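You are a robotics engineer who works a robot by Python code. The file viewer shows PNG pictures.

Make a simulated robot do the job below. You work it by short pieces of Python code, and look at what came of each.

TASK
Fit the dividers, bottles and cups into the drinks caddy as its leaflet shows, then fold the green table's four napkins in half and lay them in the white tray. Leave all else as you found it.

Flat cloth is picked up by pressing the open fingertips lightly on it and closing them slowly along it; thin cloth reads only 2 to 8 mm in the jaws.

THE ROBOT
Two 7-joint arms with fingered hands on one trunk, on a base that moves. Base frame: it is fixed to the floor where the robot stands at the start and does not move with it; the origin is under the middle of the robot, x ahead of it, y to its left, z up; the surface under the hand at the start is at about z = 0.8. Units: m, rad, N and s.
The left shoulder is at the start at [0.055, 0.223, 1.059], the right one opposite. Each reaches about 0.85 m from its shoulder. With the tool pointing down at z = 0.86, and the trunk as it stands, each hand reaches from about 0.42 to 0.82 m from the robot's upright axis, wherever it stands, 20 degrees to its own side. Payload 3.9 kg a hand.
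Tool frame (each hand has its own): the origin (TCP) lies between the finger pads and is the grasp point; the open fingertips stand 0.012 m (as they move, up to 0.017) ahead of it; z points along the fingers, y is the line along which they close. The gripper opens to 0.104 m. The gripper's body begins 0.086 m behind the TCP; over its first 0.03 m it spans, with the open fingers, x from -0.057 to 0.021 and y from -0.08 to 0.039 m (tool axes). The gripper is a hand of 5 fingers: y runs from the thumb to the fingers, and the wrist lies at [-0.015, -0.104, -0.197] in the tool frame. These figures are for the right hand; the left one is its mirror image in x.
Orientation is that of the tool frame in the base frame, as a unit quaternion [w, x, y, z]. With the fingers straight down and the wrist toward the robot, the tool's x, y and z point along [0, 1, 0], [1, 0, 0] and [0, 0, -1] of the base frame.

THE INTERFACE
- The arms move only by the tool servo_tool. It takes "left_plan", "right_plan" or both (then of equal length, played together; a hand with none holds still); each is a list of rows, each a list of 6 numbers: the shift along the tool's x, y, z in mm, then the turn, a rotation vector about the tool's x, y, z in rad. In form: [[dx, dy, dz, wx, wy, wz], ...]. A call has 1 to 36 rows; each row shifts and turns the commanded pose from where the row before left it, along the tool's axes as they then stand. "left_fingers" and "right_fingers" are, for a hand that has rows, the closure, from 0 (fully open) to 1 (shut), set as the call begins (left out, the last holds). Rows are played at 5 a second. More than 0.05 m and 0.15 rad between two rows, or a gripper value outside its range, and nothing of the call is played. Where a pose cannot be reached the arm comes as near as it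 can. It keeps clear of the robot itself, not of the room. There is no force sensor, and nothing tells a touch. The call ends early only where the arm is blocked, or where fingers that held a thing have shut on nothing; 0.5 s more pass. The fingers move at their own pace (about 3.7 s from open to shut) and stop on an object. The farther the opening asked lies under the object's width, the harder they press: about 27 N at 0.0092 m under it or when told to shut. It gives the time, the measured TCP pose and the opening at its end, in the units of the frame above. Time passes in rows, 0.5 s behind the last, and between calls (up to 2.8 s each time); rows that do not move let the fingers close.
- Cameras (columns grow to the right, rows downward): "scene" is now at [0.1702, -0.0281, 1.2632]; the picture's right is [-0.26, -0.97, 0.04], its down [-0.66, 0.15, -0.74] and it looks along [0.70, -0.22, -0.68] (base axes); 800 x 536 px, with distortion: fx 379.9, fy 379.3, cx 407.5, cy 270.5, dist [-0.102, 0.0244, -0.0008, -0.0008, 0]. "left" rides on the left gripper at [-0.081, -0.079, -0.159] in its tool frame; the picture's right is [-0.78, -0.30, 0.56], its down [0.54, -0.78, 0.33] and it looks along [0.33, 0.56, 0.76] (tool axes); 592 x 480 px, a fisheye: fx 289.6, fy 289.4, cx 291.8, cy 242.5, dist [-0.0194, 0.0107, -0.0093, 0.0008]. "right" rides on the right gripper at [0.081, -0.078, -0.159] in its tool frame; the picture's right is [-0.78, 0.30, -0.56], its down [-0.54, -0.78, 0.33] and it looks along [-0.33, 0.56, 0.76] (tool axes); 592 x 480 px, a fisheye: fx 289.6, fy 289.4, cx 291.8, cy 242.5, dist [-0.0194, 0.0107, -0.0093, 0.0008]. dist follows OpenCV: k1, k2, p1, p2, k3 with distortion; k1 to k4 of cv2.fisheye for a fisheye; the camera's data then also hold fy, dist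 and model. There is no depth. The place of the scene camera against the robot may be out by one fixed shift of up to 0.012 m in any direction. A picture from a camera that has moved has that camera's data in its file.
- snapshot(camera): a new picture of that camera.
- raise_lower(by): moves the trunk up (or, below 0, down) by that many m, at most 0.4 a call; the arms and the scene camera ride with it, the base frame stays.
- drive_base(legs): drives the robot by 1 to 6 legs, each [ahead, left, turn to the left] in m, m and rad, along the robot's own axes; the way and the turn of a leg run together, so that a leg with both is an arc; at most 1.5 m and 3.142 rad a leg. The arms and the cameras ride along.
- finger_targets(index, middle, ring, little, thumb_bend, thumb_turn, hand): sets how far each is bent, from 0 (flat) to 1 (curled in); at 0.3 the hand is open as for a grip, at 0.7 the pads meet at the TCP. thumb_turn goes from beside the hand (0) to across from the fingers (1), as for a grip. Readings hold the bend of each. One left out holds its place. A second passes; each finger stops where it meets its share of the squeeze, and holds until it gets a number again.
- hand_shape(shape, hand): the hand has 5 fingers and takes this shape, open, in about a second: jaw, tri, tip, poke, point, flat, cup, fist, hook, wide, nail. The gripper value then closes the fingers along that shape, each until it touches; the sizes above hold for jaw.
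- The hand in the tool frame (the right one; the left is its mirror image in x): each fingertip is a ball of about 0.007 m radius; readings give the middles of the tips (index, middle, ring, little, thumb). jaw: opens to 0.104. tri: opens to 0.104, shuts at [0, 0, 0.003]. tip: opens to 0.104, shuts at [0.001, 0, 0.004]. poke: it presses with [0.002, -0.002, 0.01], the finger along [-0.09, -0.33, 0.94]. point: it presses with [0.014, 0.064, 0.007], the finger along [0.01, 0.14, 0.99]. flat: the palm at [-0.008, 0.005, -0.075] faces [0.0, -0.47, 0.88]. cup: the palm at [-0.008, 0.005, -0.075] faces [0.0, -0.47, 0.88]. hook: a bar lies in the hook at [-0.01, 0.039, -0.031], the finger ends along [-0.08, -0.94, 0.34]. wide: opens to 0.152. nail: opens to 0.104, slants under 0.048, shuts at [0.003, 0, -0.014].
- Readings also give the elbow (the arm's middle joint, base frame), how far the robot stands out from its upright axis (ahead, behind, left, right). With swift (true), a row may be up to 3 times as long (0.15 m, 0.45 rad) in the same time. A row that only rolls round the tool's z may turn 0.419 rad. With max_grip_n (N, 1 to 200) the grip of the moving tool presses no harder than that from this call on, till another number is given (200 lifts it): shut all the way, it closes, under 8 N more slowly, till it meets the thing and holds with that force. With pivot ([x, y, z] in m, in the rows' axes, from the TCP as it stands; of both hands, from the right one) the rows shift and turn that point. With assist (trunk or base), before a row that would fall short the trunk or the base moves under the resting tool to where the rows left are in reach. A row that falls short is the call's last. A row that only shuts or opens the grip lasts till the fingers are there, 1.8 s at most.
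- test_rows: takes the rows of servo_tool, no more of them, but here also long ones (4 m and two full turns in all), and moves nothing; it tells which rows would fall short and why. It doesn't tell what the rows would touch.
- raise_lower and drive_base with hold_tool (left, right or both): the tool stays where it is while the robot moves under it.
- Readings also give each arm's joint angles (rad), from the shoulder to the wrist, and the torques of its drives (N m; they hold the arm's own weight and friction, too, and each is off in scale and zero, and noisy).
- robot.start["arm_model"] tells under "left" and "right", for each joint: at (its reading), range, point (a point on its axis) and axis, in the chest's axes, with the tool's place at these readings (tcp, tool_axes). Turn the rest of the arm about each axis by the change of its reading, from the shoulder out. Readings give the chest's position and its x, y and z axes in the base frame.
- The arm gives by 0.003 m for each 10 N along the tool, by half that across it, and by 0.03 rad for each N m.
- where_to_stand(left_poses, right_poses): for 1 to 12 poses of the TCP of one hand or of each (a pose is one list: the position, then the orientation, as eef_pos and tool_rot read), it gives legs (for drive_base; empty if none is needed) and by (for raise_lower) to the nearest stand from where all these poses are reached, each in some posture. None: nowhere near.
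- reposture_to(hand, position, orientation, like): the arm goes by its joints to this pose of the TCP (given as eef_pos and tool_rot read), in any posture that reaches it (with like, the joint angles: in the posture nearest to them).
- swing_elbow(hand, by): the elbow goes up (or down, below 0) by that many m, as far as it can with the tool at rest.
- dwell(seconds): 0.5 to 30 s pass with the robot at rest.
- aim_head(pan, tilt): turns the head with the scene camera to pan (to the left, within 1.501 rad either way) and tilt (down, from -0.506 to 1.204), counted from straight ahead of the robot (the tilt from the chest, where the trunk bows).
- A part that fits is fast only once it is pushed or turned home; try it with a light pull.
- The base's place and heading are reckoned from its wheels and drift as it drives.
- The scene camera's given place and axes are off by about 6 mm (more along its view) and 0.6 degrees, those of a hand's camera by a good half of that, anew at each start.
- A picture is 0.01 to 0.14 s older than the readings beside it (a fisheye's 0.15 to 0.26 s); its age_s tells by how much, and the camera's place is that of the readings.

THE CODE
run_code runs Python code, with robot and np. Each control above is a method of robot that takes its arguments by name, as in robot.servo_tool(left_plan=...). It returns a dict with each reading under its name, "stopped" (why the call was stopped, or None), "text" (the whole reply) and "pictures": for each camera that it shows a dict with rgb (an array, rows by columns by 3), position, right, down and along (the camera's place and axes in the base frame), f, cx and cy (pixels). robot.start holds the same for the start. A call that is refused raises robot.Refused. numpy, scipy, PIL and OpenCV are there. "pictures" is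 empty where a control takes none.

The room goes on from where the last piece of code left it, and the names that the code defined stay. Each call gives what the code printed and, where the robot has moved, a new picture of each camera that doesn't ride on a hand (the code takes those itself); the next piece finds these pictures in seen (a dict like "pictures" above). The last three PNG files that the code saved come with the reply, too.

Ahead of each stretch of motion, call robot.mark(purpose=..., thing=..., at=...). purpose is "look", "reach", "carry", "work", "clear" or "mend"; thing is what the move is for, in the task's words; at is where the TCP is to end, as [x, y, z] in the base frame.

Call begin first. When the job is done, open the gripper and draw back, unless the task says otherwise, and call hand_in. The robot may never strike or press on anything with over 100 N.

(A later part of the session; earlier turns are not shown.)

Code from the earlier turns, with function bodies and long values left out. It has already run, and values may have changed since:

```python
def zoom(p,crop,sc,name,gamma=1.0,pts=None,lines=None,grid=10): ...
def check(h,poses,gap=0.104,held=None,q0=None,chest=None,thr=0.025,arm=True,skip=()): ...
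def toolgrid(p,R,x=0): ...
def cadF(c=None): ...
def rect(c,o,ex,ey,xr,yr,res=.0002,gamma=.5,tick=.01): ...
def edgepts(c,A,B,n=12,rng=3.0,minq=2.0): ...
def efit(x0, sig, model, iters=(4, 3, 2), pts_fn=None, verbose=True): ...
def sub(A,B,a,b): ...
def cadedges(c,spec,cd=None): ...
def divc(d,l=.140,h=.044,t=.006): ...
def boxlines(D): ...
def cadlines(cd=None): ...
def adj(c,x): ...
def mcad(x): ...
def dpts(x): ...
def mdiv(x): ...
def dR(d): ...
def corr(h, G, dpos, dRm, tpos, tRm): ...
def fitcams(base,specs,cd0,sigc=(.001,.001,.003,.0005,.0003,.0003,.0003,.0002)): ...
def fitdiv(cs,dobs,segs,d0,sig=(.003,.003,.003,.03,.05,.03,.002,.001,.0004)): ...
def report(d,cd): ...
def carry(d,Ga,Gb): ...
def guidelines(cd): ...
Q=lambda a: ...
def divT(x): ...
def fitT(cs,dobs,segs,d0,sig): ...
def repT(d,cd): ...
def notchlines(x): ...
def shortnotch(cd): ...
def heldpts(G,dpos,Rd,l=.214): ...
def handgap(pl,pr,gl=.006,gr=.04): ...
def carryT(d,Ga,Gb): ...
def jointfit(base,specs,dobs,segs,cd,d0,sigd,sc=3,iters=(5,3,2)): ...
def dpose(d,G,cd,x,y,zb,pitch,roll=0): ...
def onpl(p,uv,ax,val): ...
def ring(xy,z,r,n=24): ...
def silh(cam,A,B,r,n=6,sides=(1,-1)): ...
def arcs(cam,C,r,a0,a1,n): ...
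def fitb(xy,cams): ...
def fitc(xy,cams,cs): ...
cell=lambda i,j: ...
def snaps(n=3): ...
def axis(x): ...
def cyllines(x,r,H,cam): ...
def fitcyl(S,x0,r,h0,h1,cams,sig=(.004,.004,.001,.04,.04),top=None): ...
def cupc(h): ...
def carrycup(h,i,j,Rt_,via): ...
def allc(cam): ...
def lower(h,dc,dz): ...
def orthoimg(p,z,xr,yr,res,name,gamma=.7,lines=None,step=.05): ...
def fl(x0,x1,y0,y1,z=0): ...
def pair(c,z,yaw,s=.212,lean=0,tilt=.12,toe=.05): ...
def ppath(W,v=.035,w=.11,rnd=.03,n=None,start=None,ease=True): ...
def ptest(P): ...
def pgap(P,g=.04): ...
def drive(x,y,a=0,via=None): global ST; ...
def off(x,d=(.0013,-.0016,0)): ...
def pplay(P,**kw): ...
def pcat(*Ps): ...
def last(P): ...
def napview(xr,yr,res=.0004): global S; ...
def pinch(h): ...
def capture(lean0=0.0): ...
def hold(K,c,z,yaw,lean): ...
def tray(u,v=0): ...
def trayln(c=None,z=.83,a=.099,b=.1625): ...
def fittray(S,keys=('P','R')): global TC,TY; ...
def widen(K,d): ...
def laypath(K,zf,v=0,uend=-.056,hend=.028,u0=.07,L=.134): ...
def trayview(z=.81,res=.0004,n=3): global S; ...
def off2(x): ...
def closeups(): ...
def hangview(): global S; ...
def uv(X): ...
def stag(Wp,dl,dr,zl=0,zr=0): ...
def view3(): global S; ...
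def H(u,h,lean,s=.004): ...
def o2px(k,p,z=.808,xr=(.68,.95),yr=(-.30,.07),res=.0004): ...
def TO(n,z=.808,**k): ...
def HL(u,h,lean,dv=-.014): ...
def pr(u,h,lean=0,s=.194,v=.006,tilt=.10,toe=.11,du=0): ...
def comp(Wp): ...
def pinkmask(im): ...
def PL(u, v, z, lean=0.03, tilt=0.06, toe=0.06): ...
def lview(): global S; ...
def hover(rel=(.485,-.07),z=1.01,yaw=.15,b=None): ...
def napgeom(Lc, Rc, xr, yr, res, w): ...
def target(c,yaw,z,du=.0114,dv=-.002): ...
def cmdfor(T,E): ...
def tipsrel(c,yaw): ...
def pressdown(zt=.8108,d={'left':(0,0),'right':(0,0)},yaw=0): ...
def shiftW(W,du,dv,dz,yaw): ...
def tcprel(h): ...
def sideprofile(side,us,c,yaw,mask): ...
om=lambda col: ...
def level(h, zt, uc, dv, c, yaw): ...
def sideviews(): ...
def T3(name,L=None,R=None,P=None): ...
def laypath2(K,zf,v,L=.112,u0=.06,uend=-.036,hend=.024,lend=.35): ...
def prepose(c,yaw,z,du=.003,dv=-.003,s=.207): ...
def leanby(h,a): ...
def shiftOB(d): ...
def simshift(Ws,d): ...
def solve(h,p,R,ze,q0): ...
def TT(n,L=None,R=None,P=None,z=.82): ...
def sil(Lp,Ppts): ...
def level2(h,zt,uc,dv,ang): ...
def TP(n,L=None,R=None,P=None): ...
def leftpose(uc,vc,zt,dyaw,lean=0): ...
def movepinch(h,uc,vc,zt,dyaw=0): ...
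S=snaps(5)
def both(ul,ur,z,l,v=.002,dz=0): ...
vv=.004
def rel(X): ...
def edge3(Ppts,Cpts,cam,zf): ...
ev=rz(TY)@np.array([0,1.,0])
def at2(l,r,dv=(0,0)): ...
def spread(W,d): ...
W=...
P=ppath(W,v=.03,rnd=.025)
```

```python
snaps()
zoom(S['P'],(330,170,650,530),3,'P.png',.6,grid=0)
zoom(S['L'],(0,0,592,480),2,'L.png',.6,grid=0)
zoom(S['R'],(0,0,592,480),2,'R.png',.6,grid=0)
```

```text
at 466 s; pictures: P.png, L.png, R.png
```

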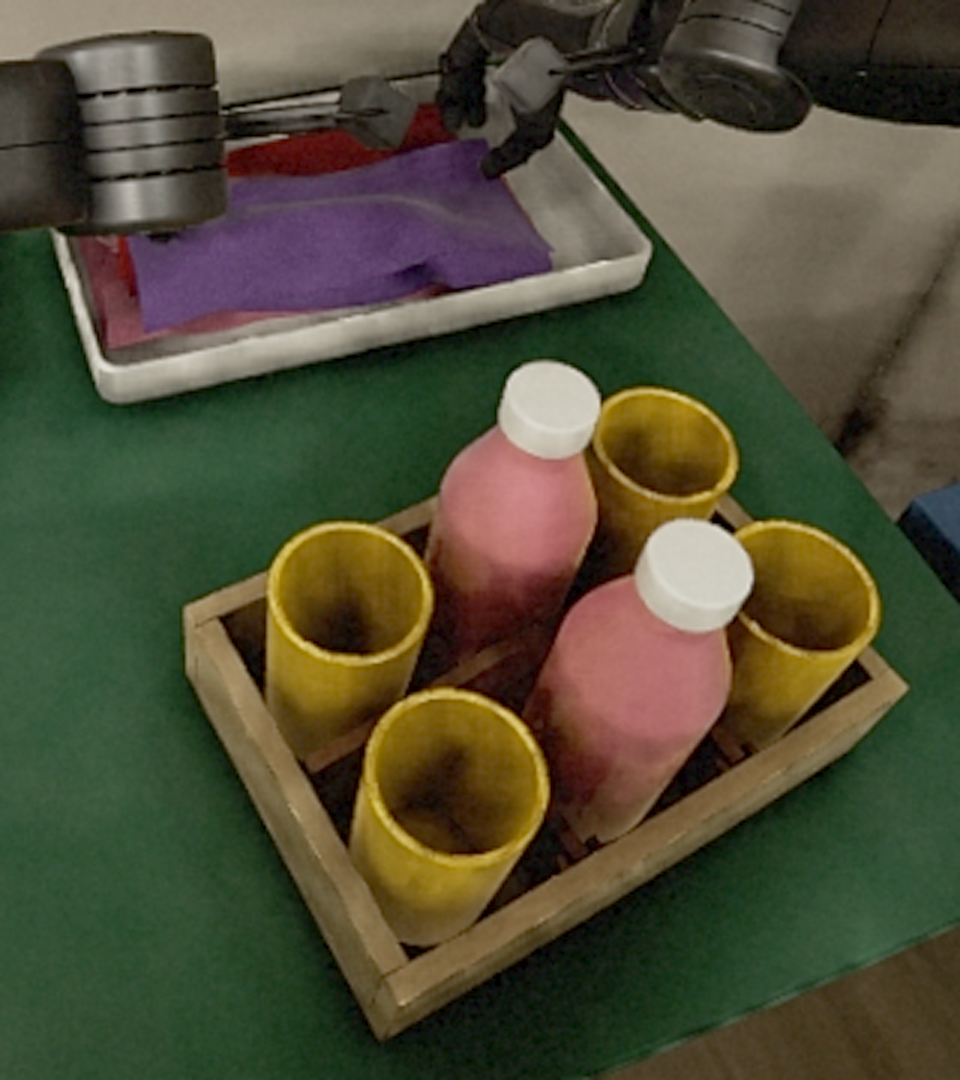

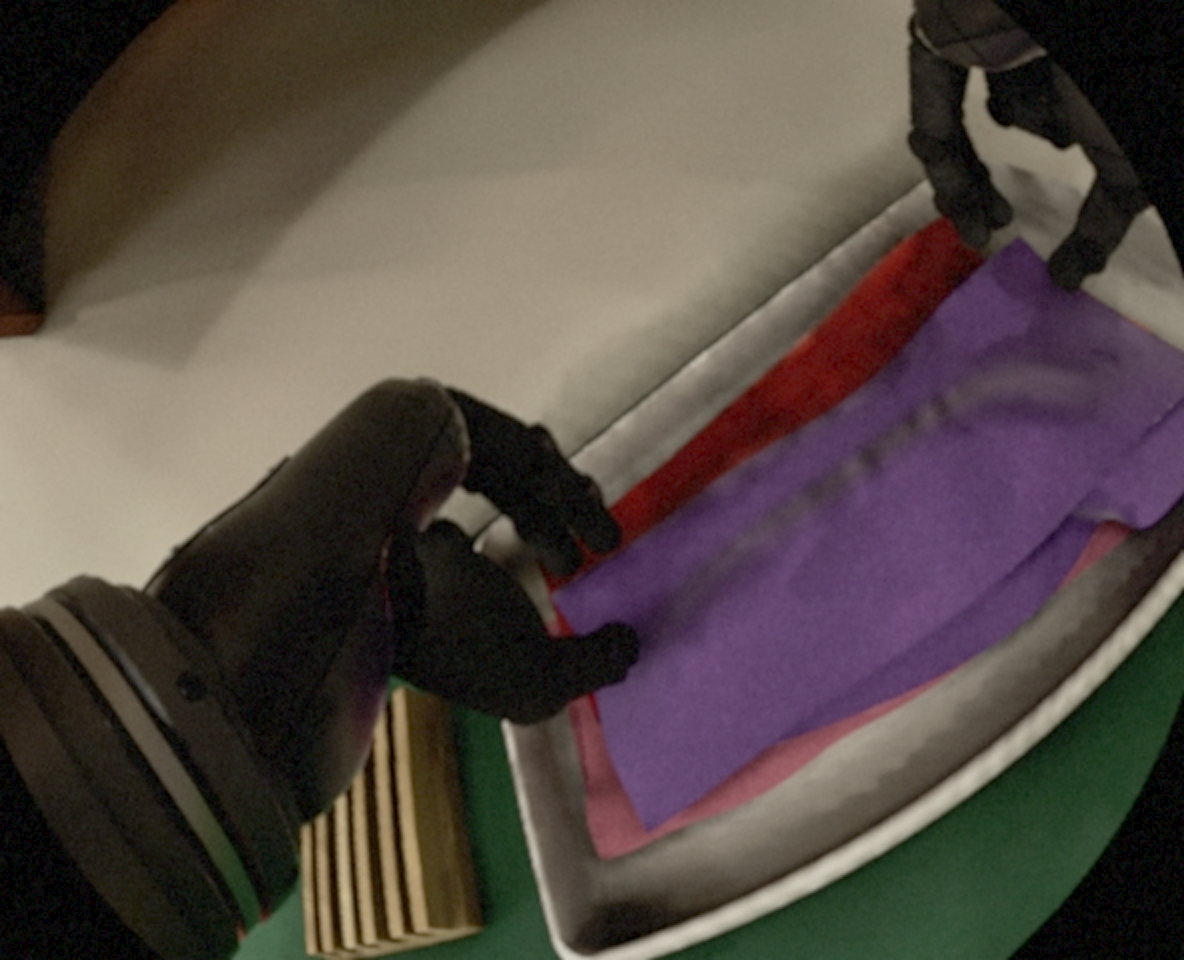

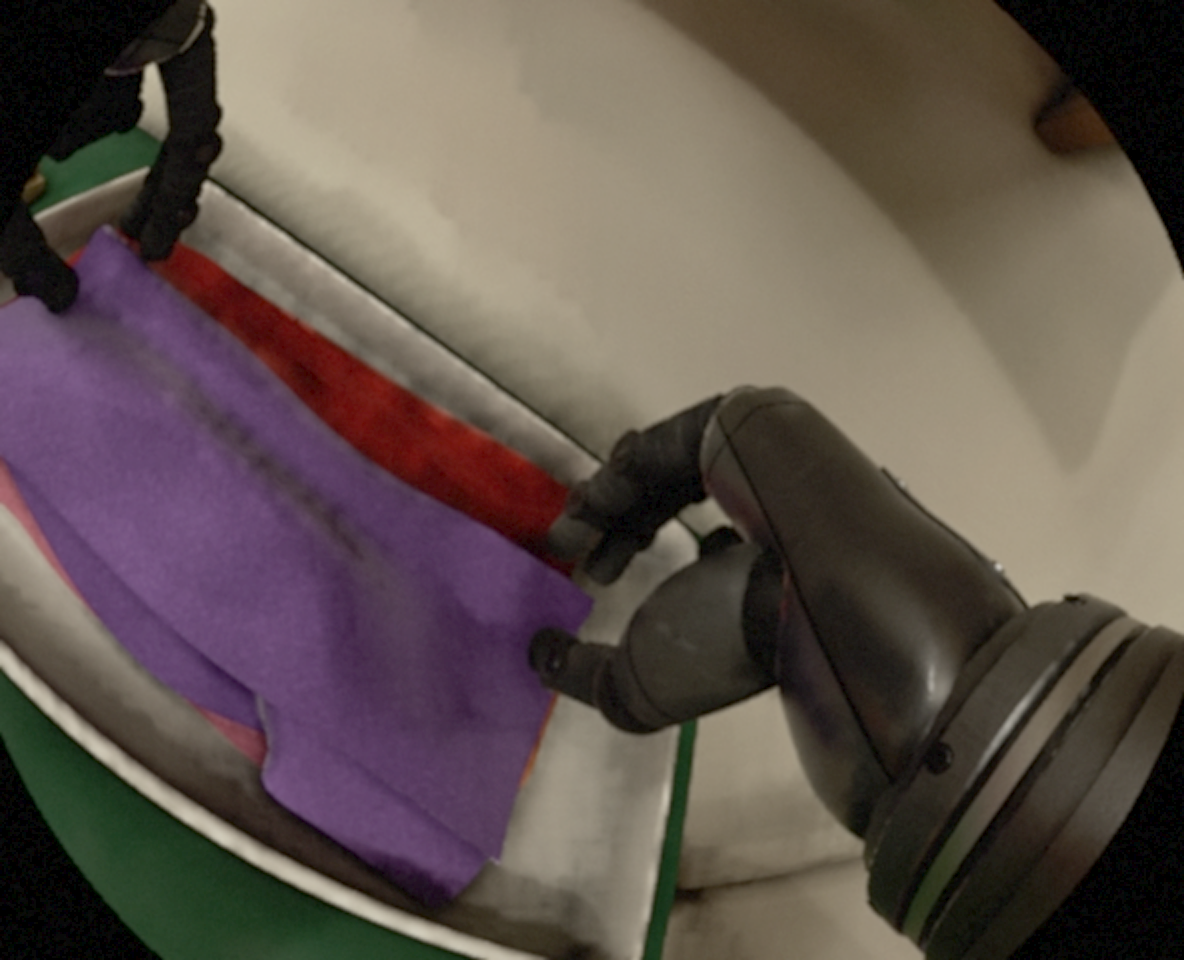

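```python
S=snaps()
zoom(S['L'],(0,0,592,480),2,'L.png',.6,grid=0)
zoom(S['R'],(0,0,592,480),2,'R.png',.6,grid=0)
trayview(.82)
```

```text
at 470 s; pictures: R.png, o2.png, o1.png
```

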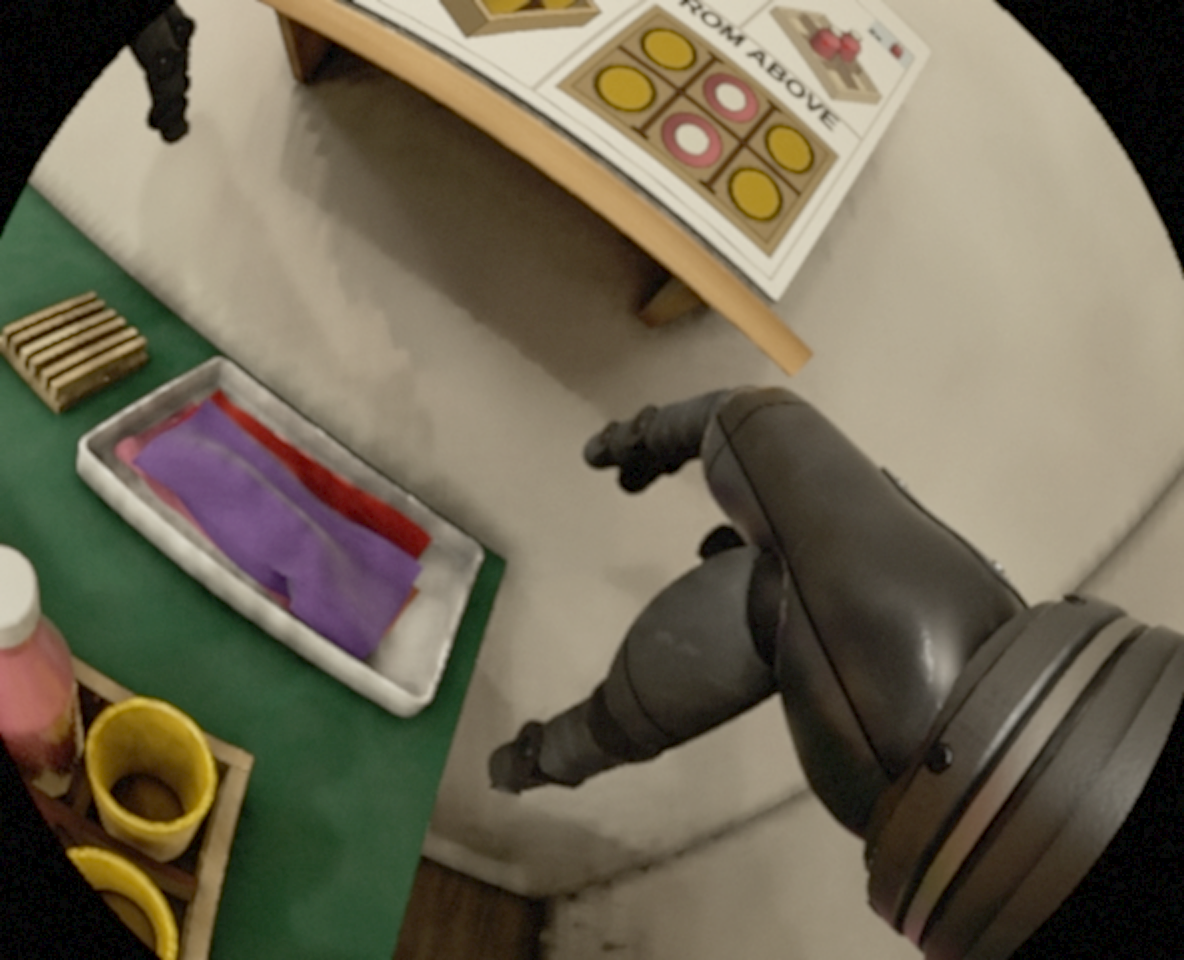

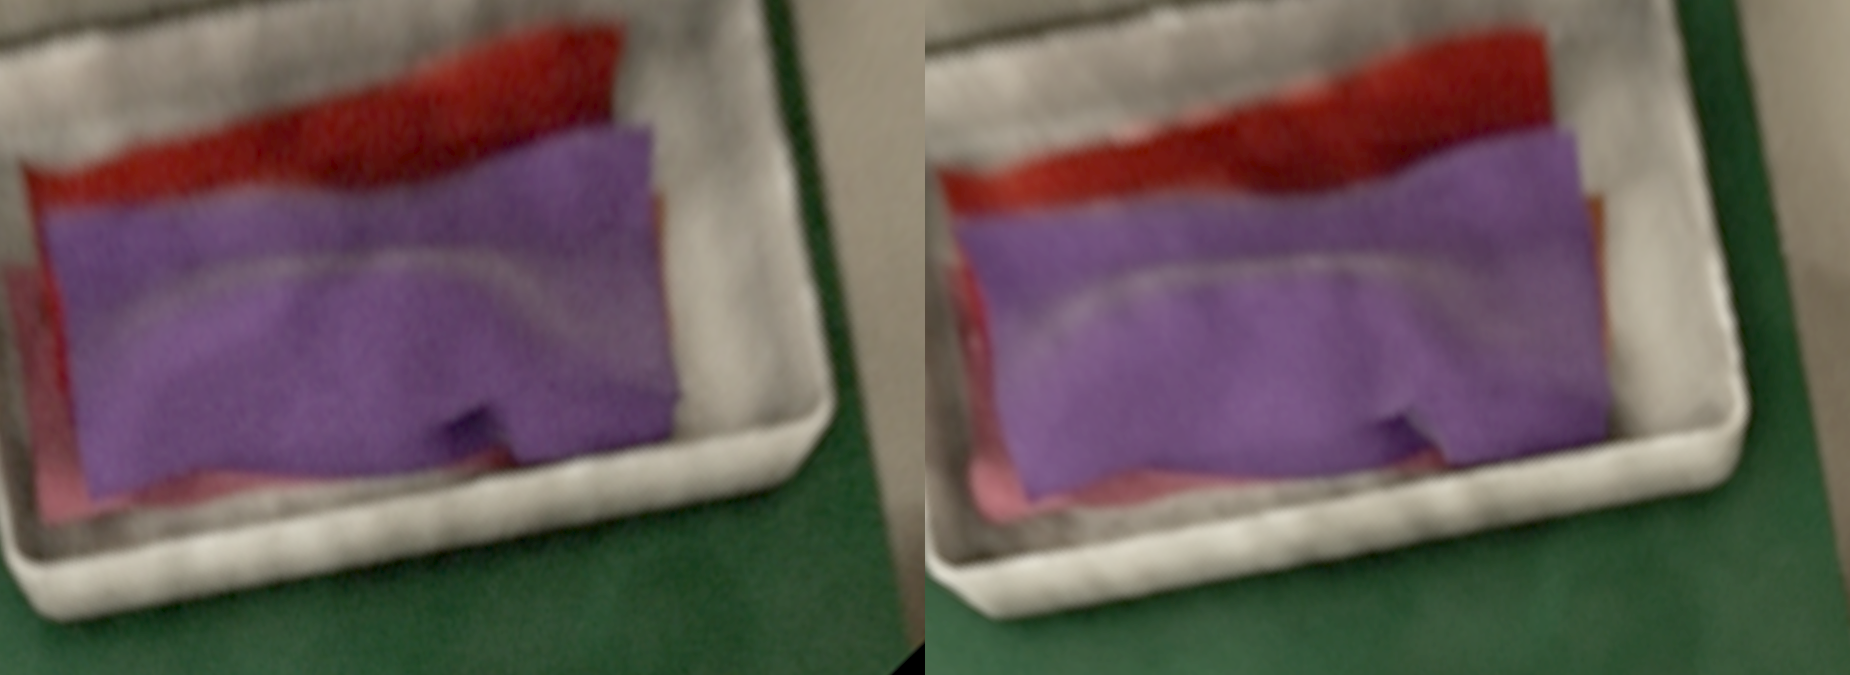

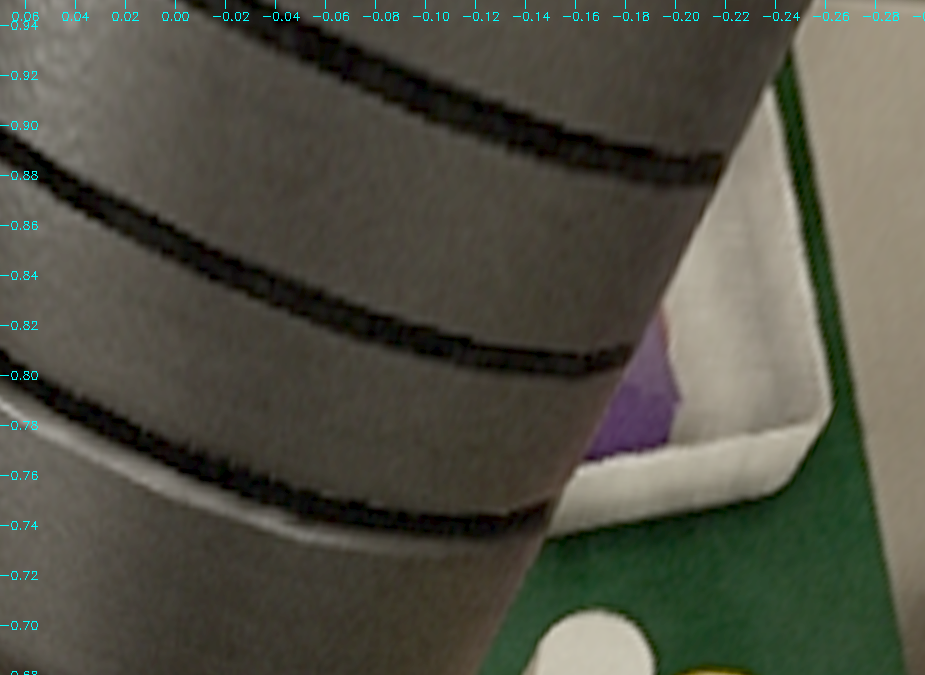

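View L.png

```text
The path L.png is not an absolute path, it should start with `/`. Maybe you meant /L.png?
```

```python
zoom(S['L'],(0,0,592,480),2,'L.png',.6,grid=0)
zoom(S['P'],(370,270,650,530),4,'P.png',.55,grid=0)
TT('purple near-left',L=(92,497),R=(1032,500))
TT('purple far-left',L=(45,212),R=(957,222))
TT('purple far-right',L=(653,128),R=(1574,130))
TT('purple near-right (top)',L=(680,400),R=(1610,405))
```

```text
purple near-left [-0.0524  0.1325  0.8071] [array([0.3, 0.5]), array([ 0.3, -0.4])]
purple far-left [0.0352 0.1255 0.8344] [array([0.3, 0.4]), array([ 0.3, -0.5])]
purple far-right [ 0.0363 -0.1152  0.8238] [array([0.1, 0.1]), array([ 0.1, -0.1])]
purple near-right (top) [-0.0653 -0.11    0.8152] [array([0.4, 0.5]), array([ 0.3, -0.5])]
at 470 s; pictures: L.png, P.png
```

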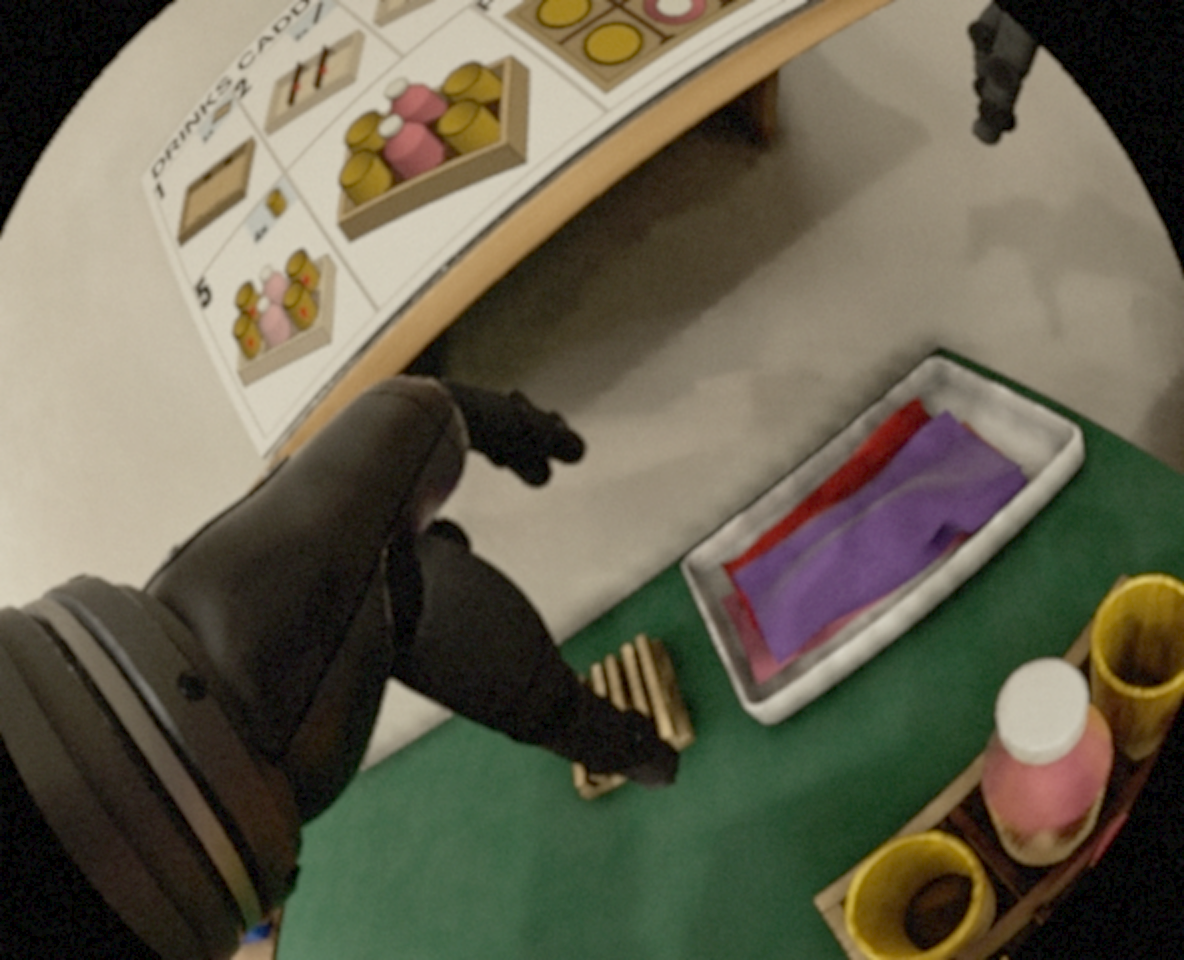

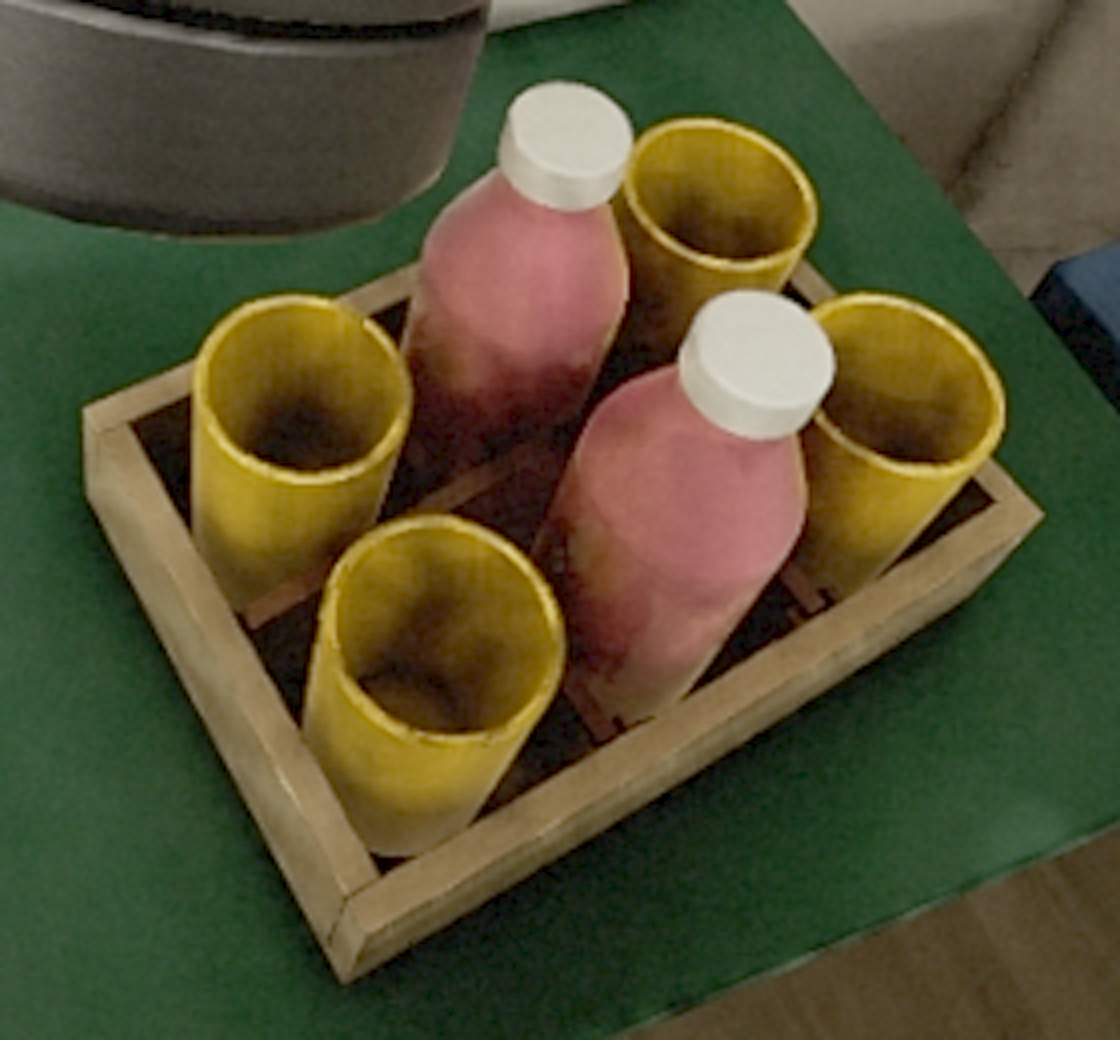

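Request:
hand_in()

```text
Handed in.
```

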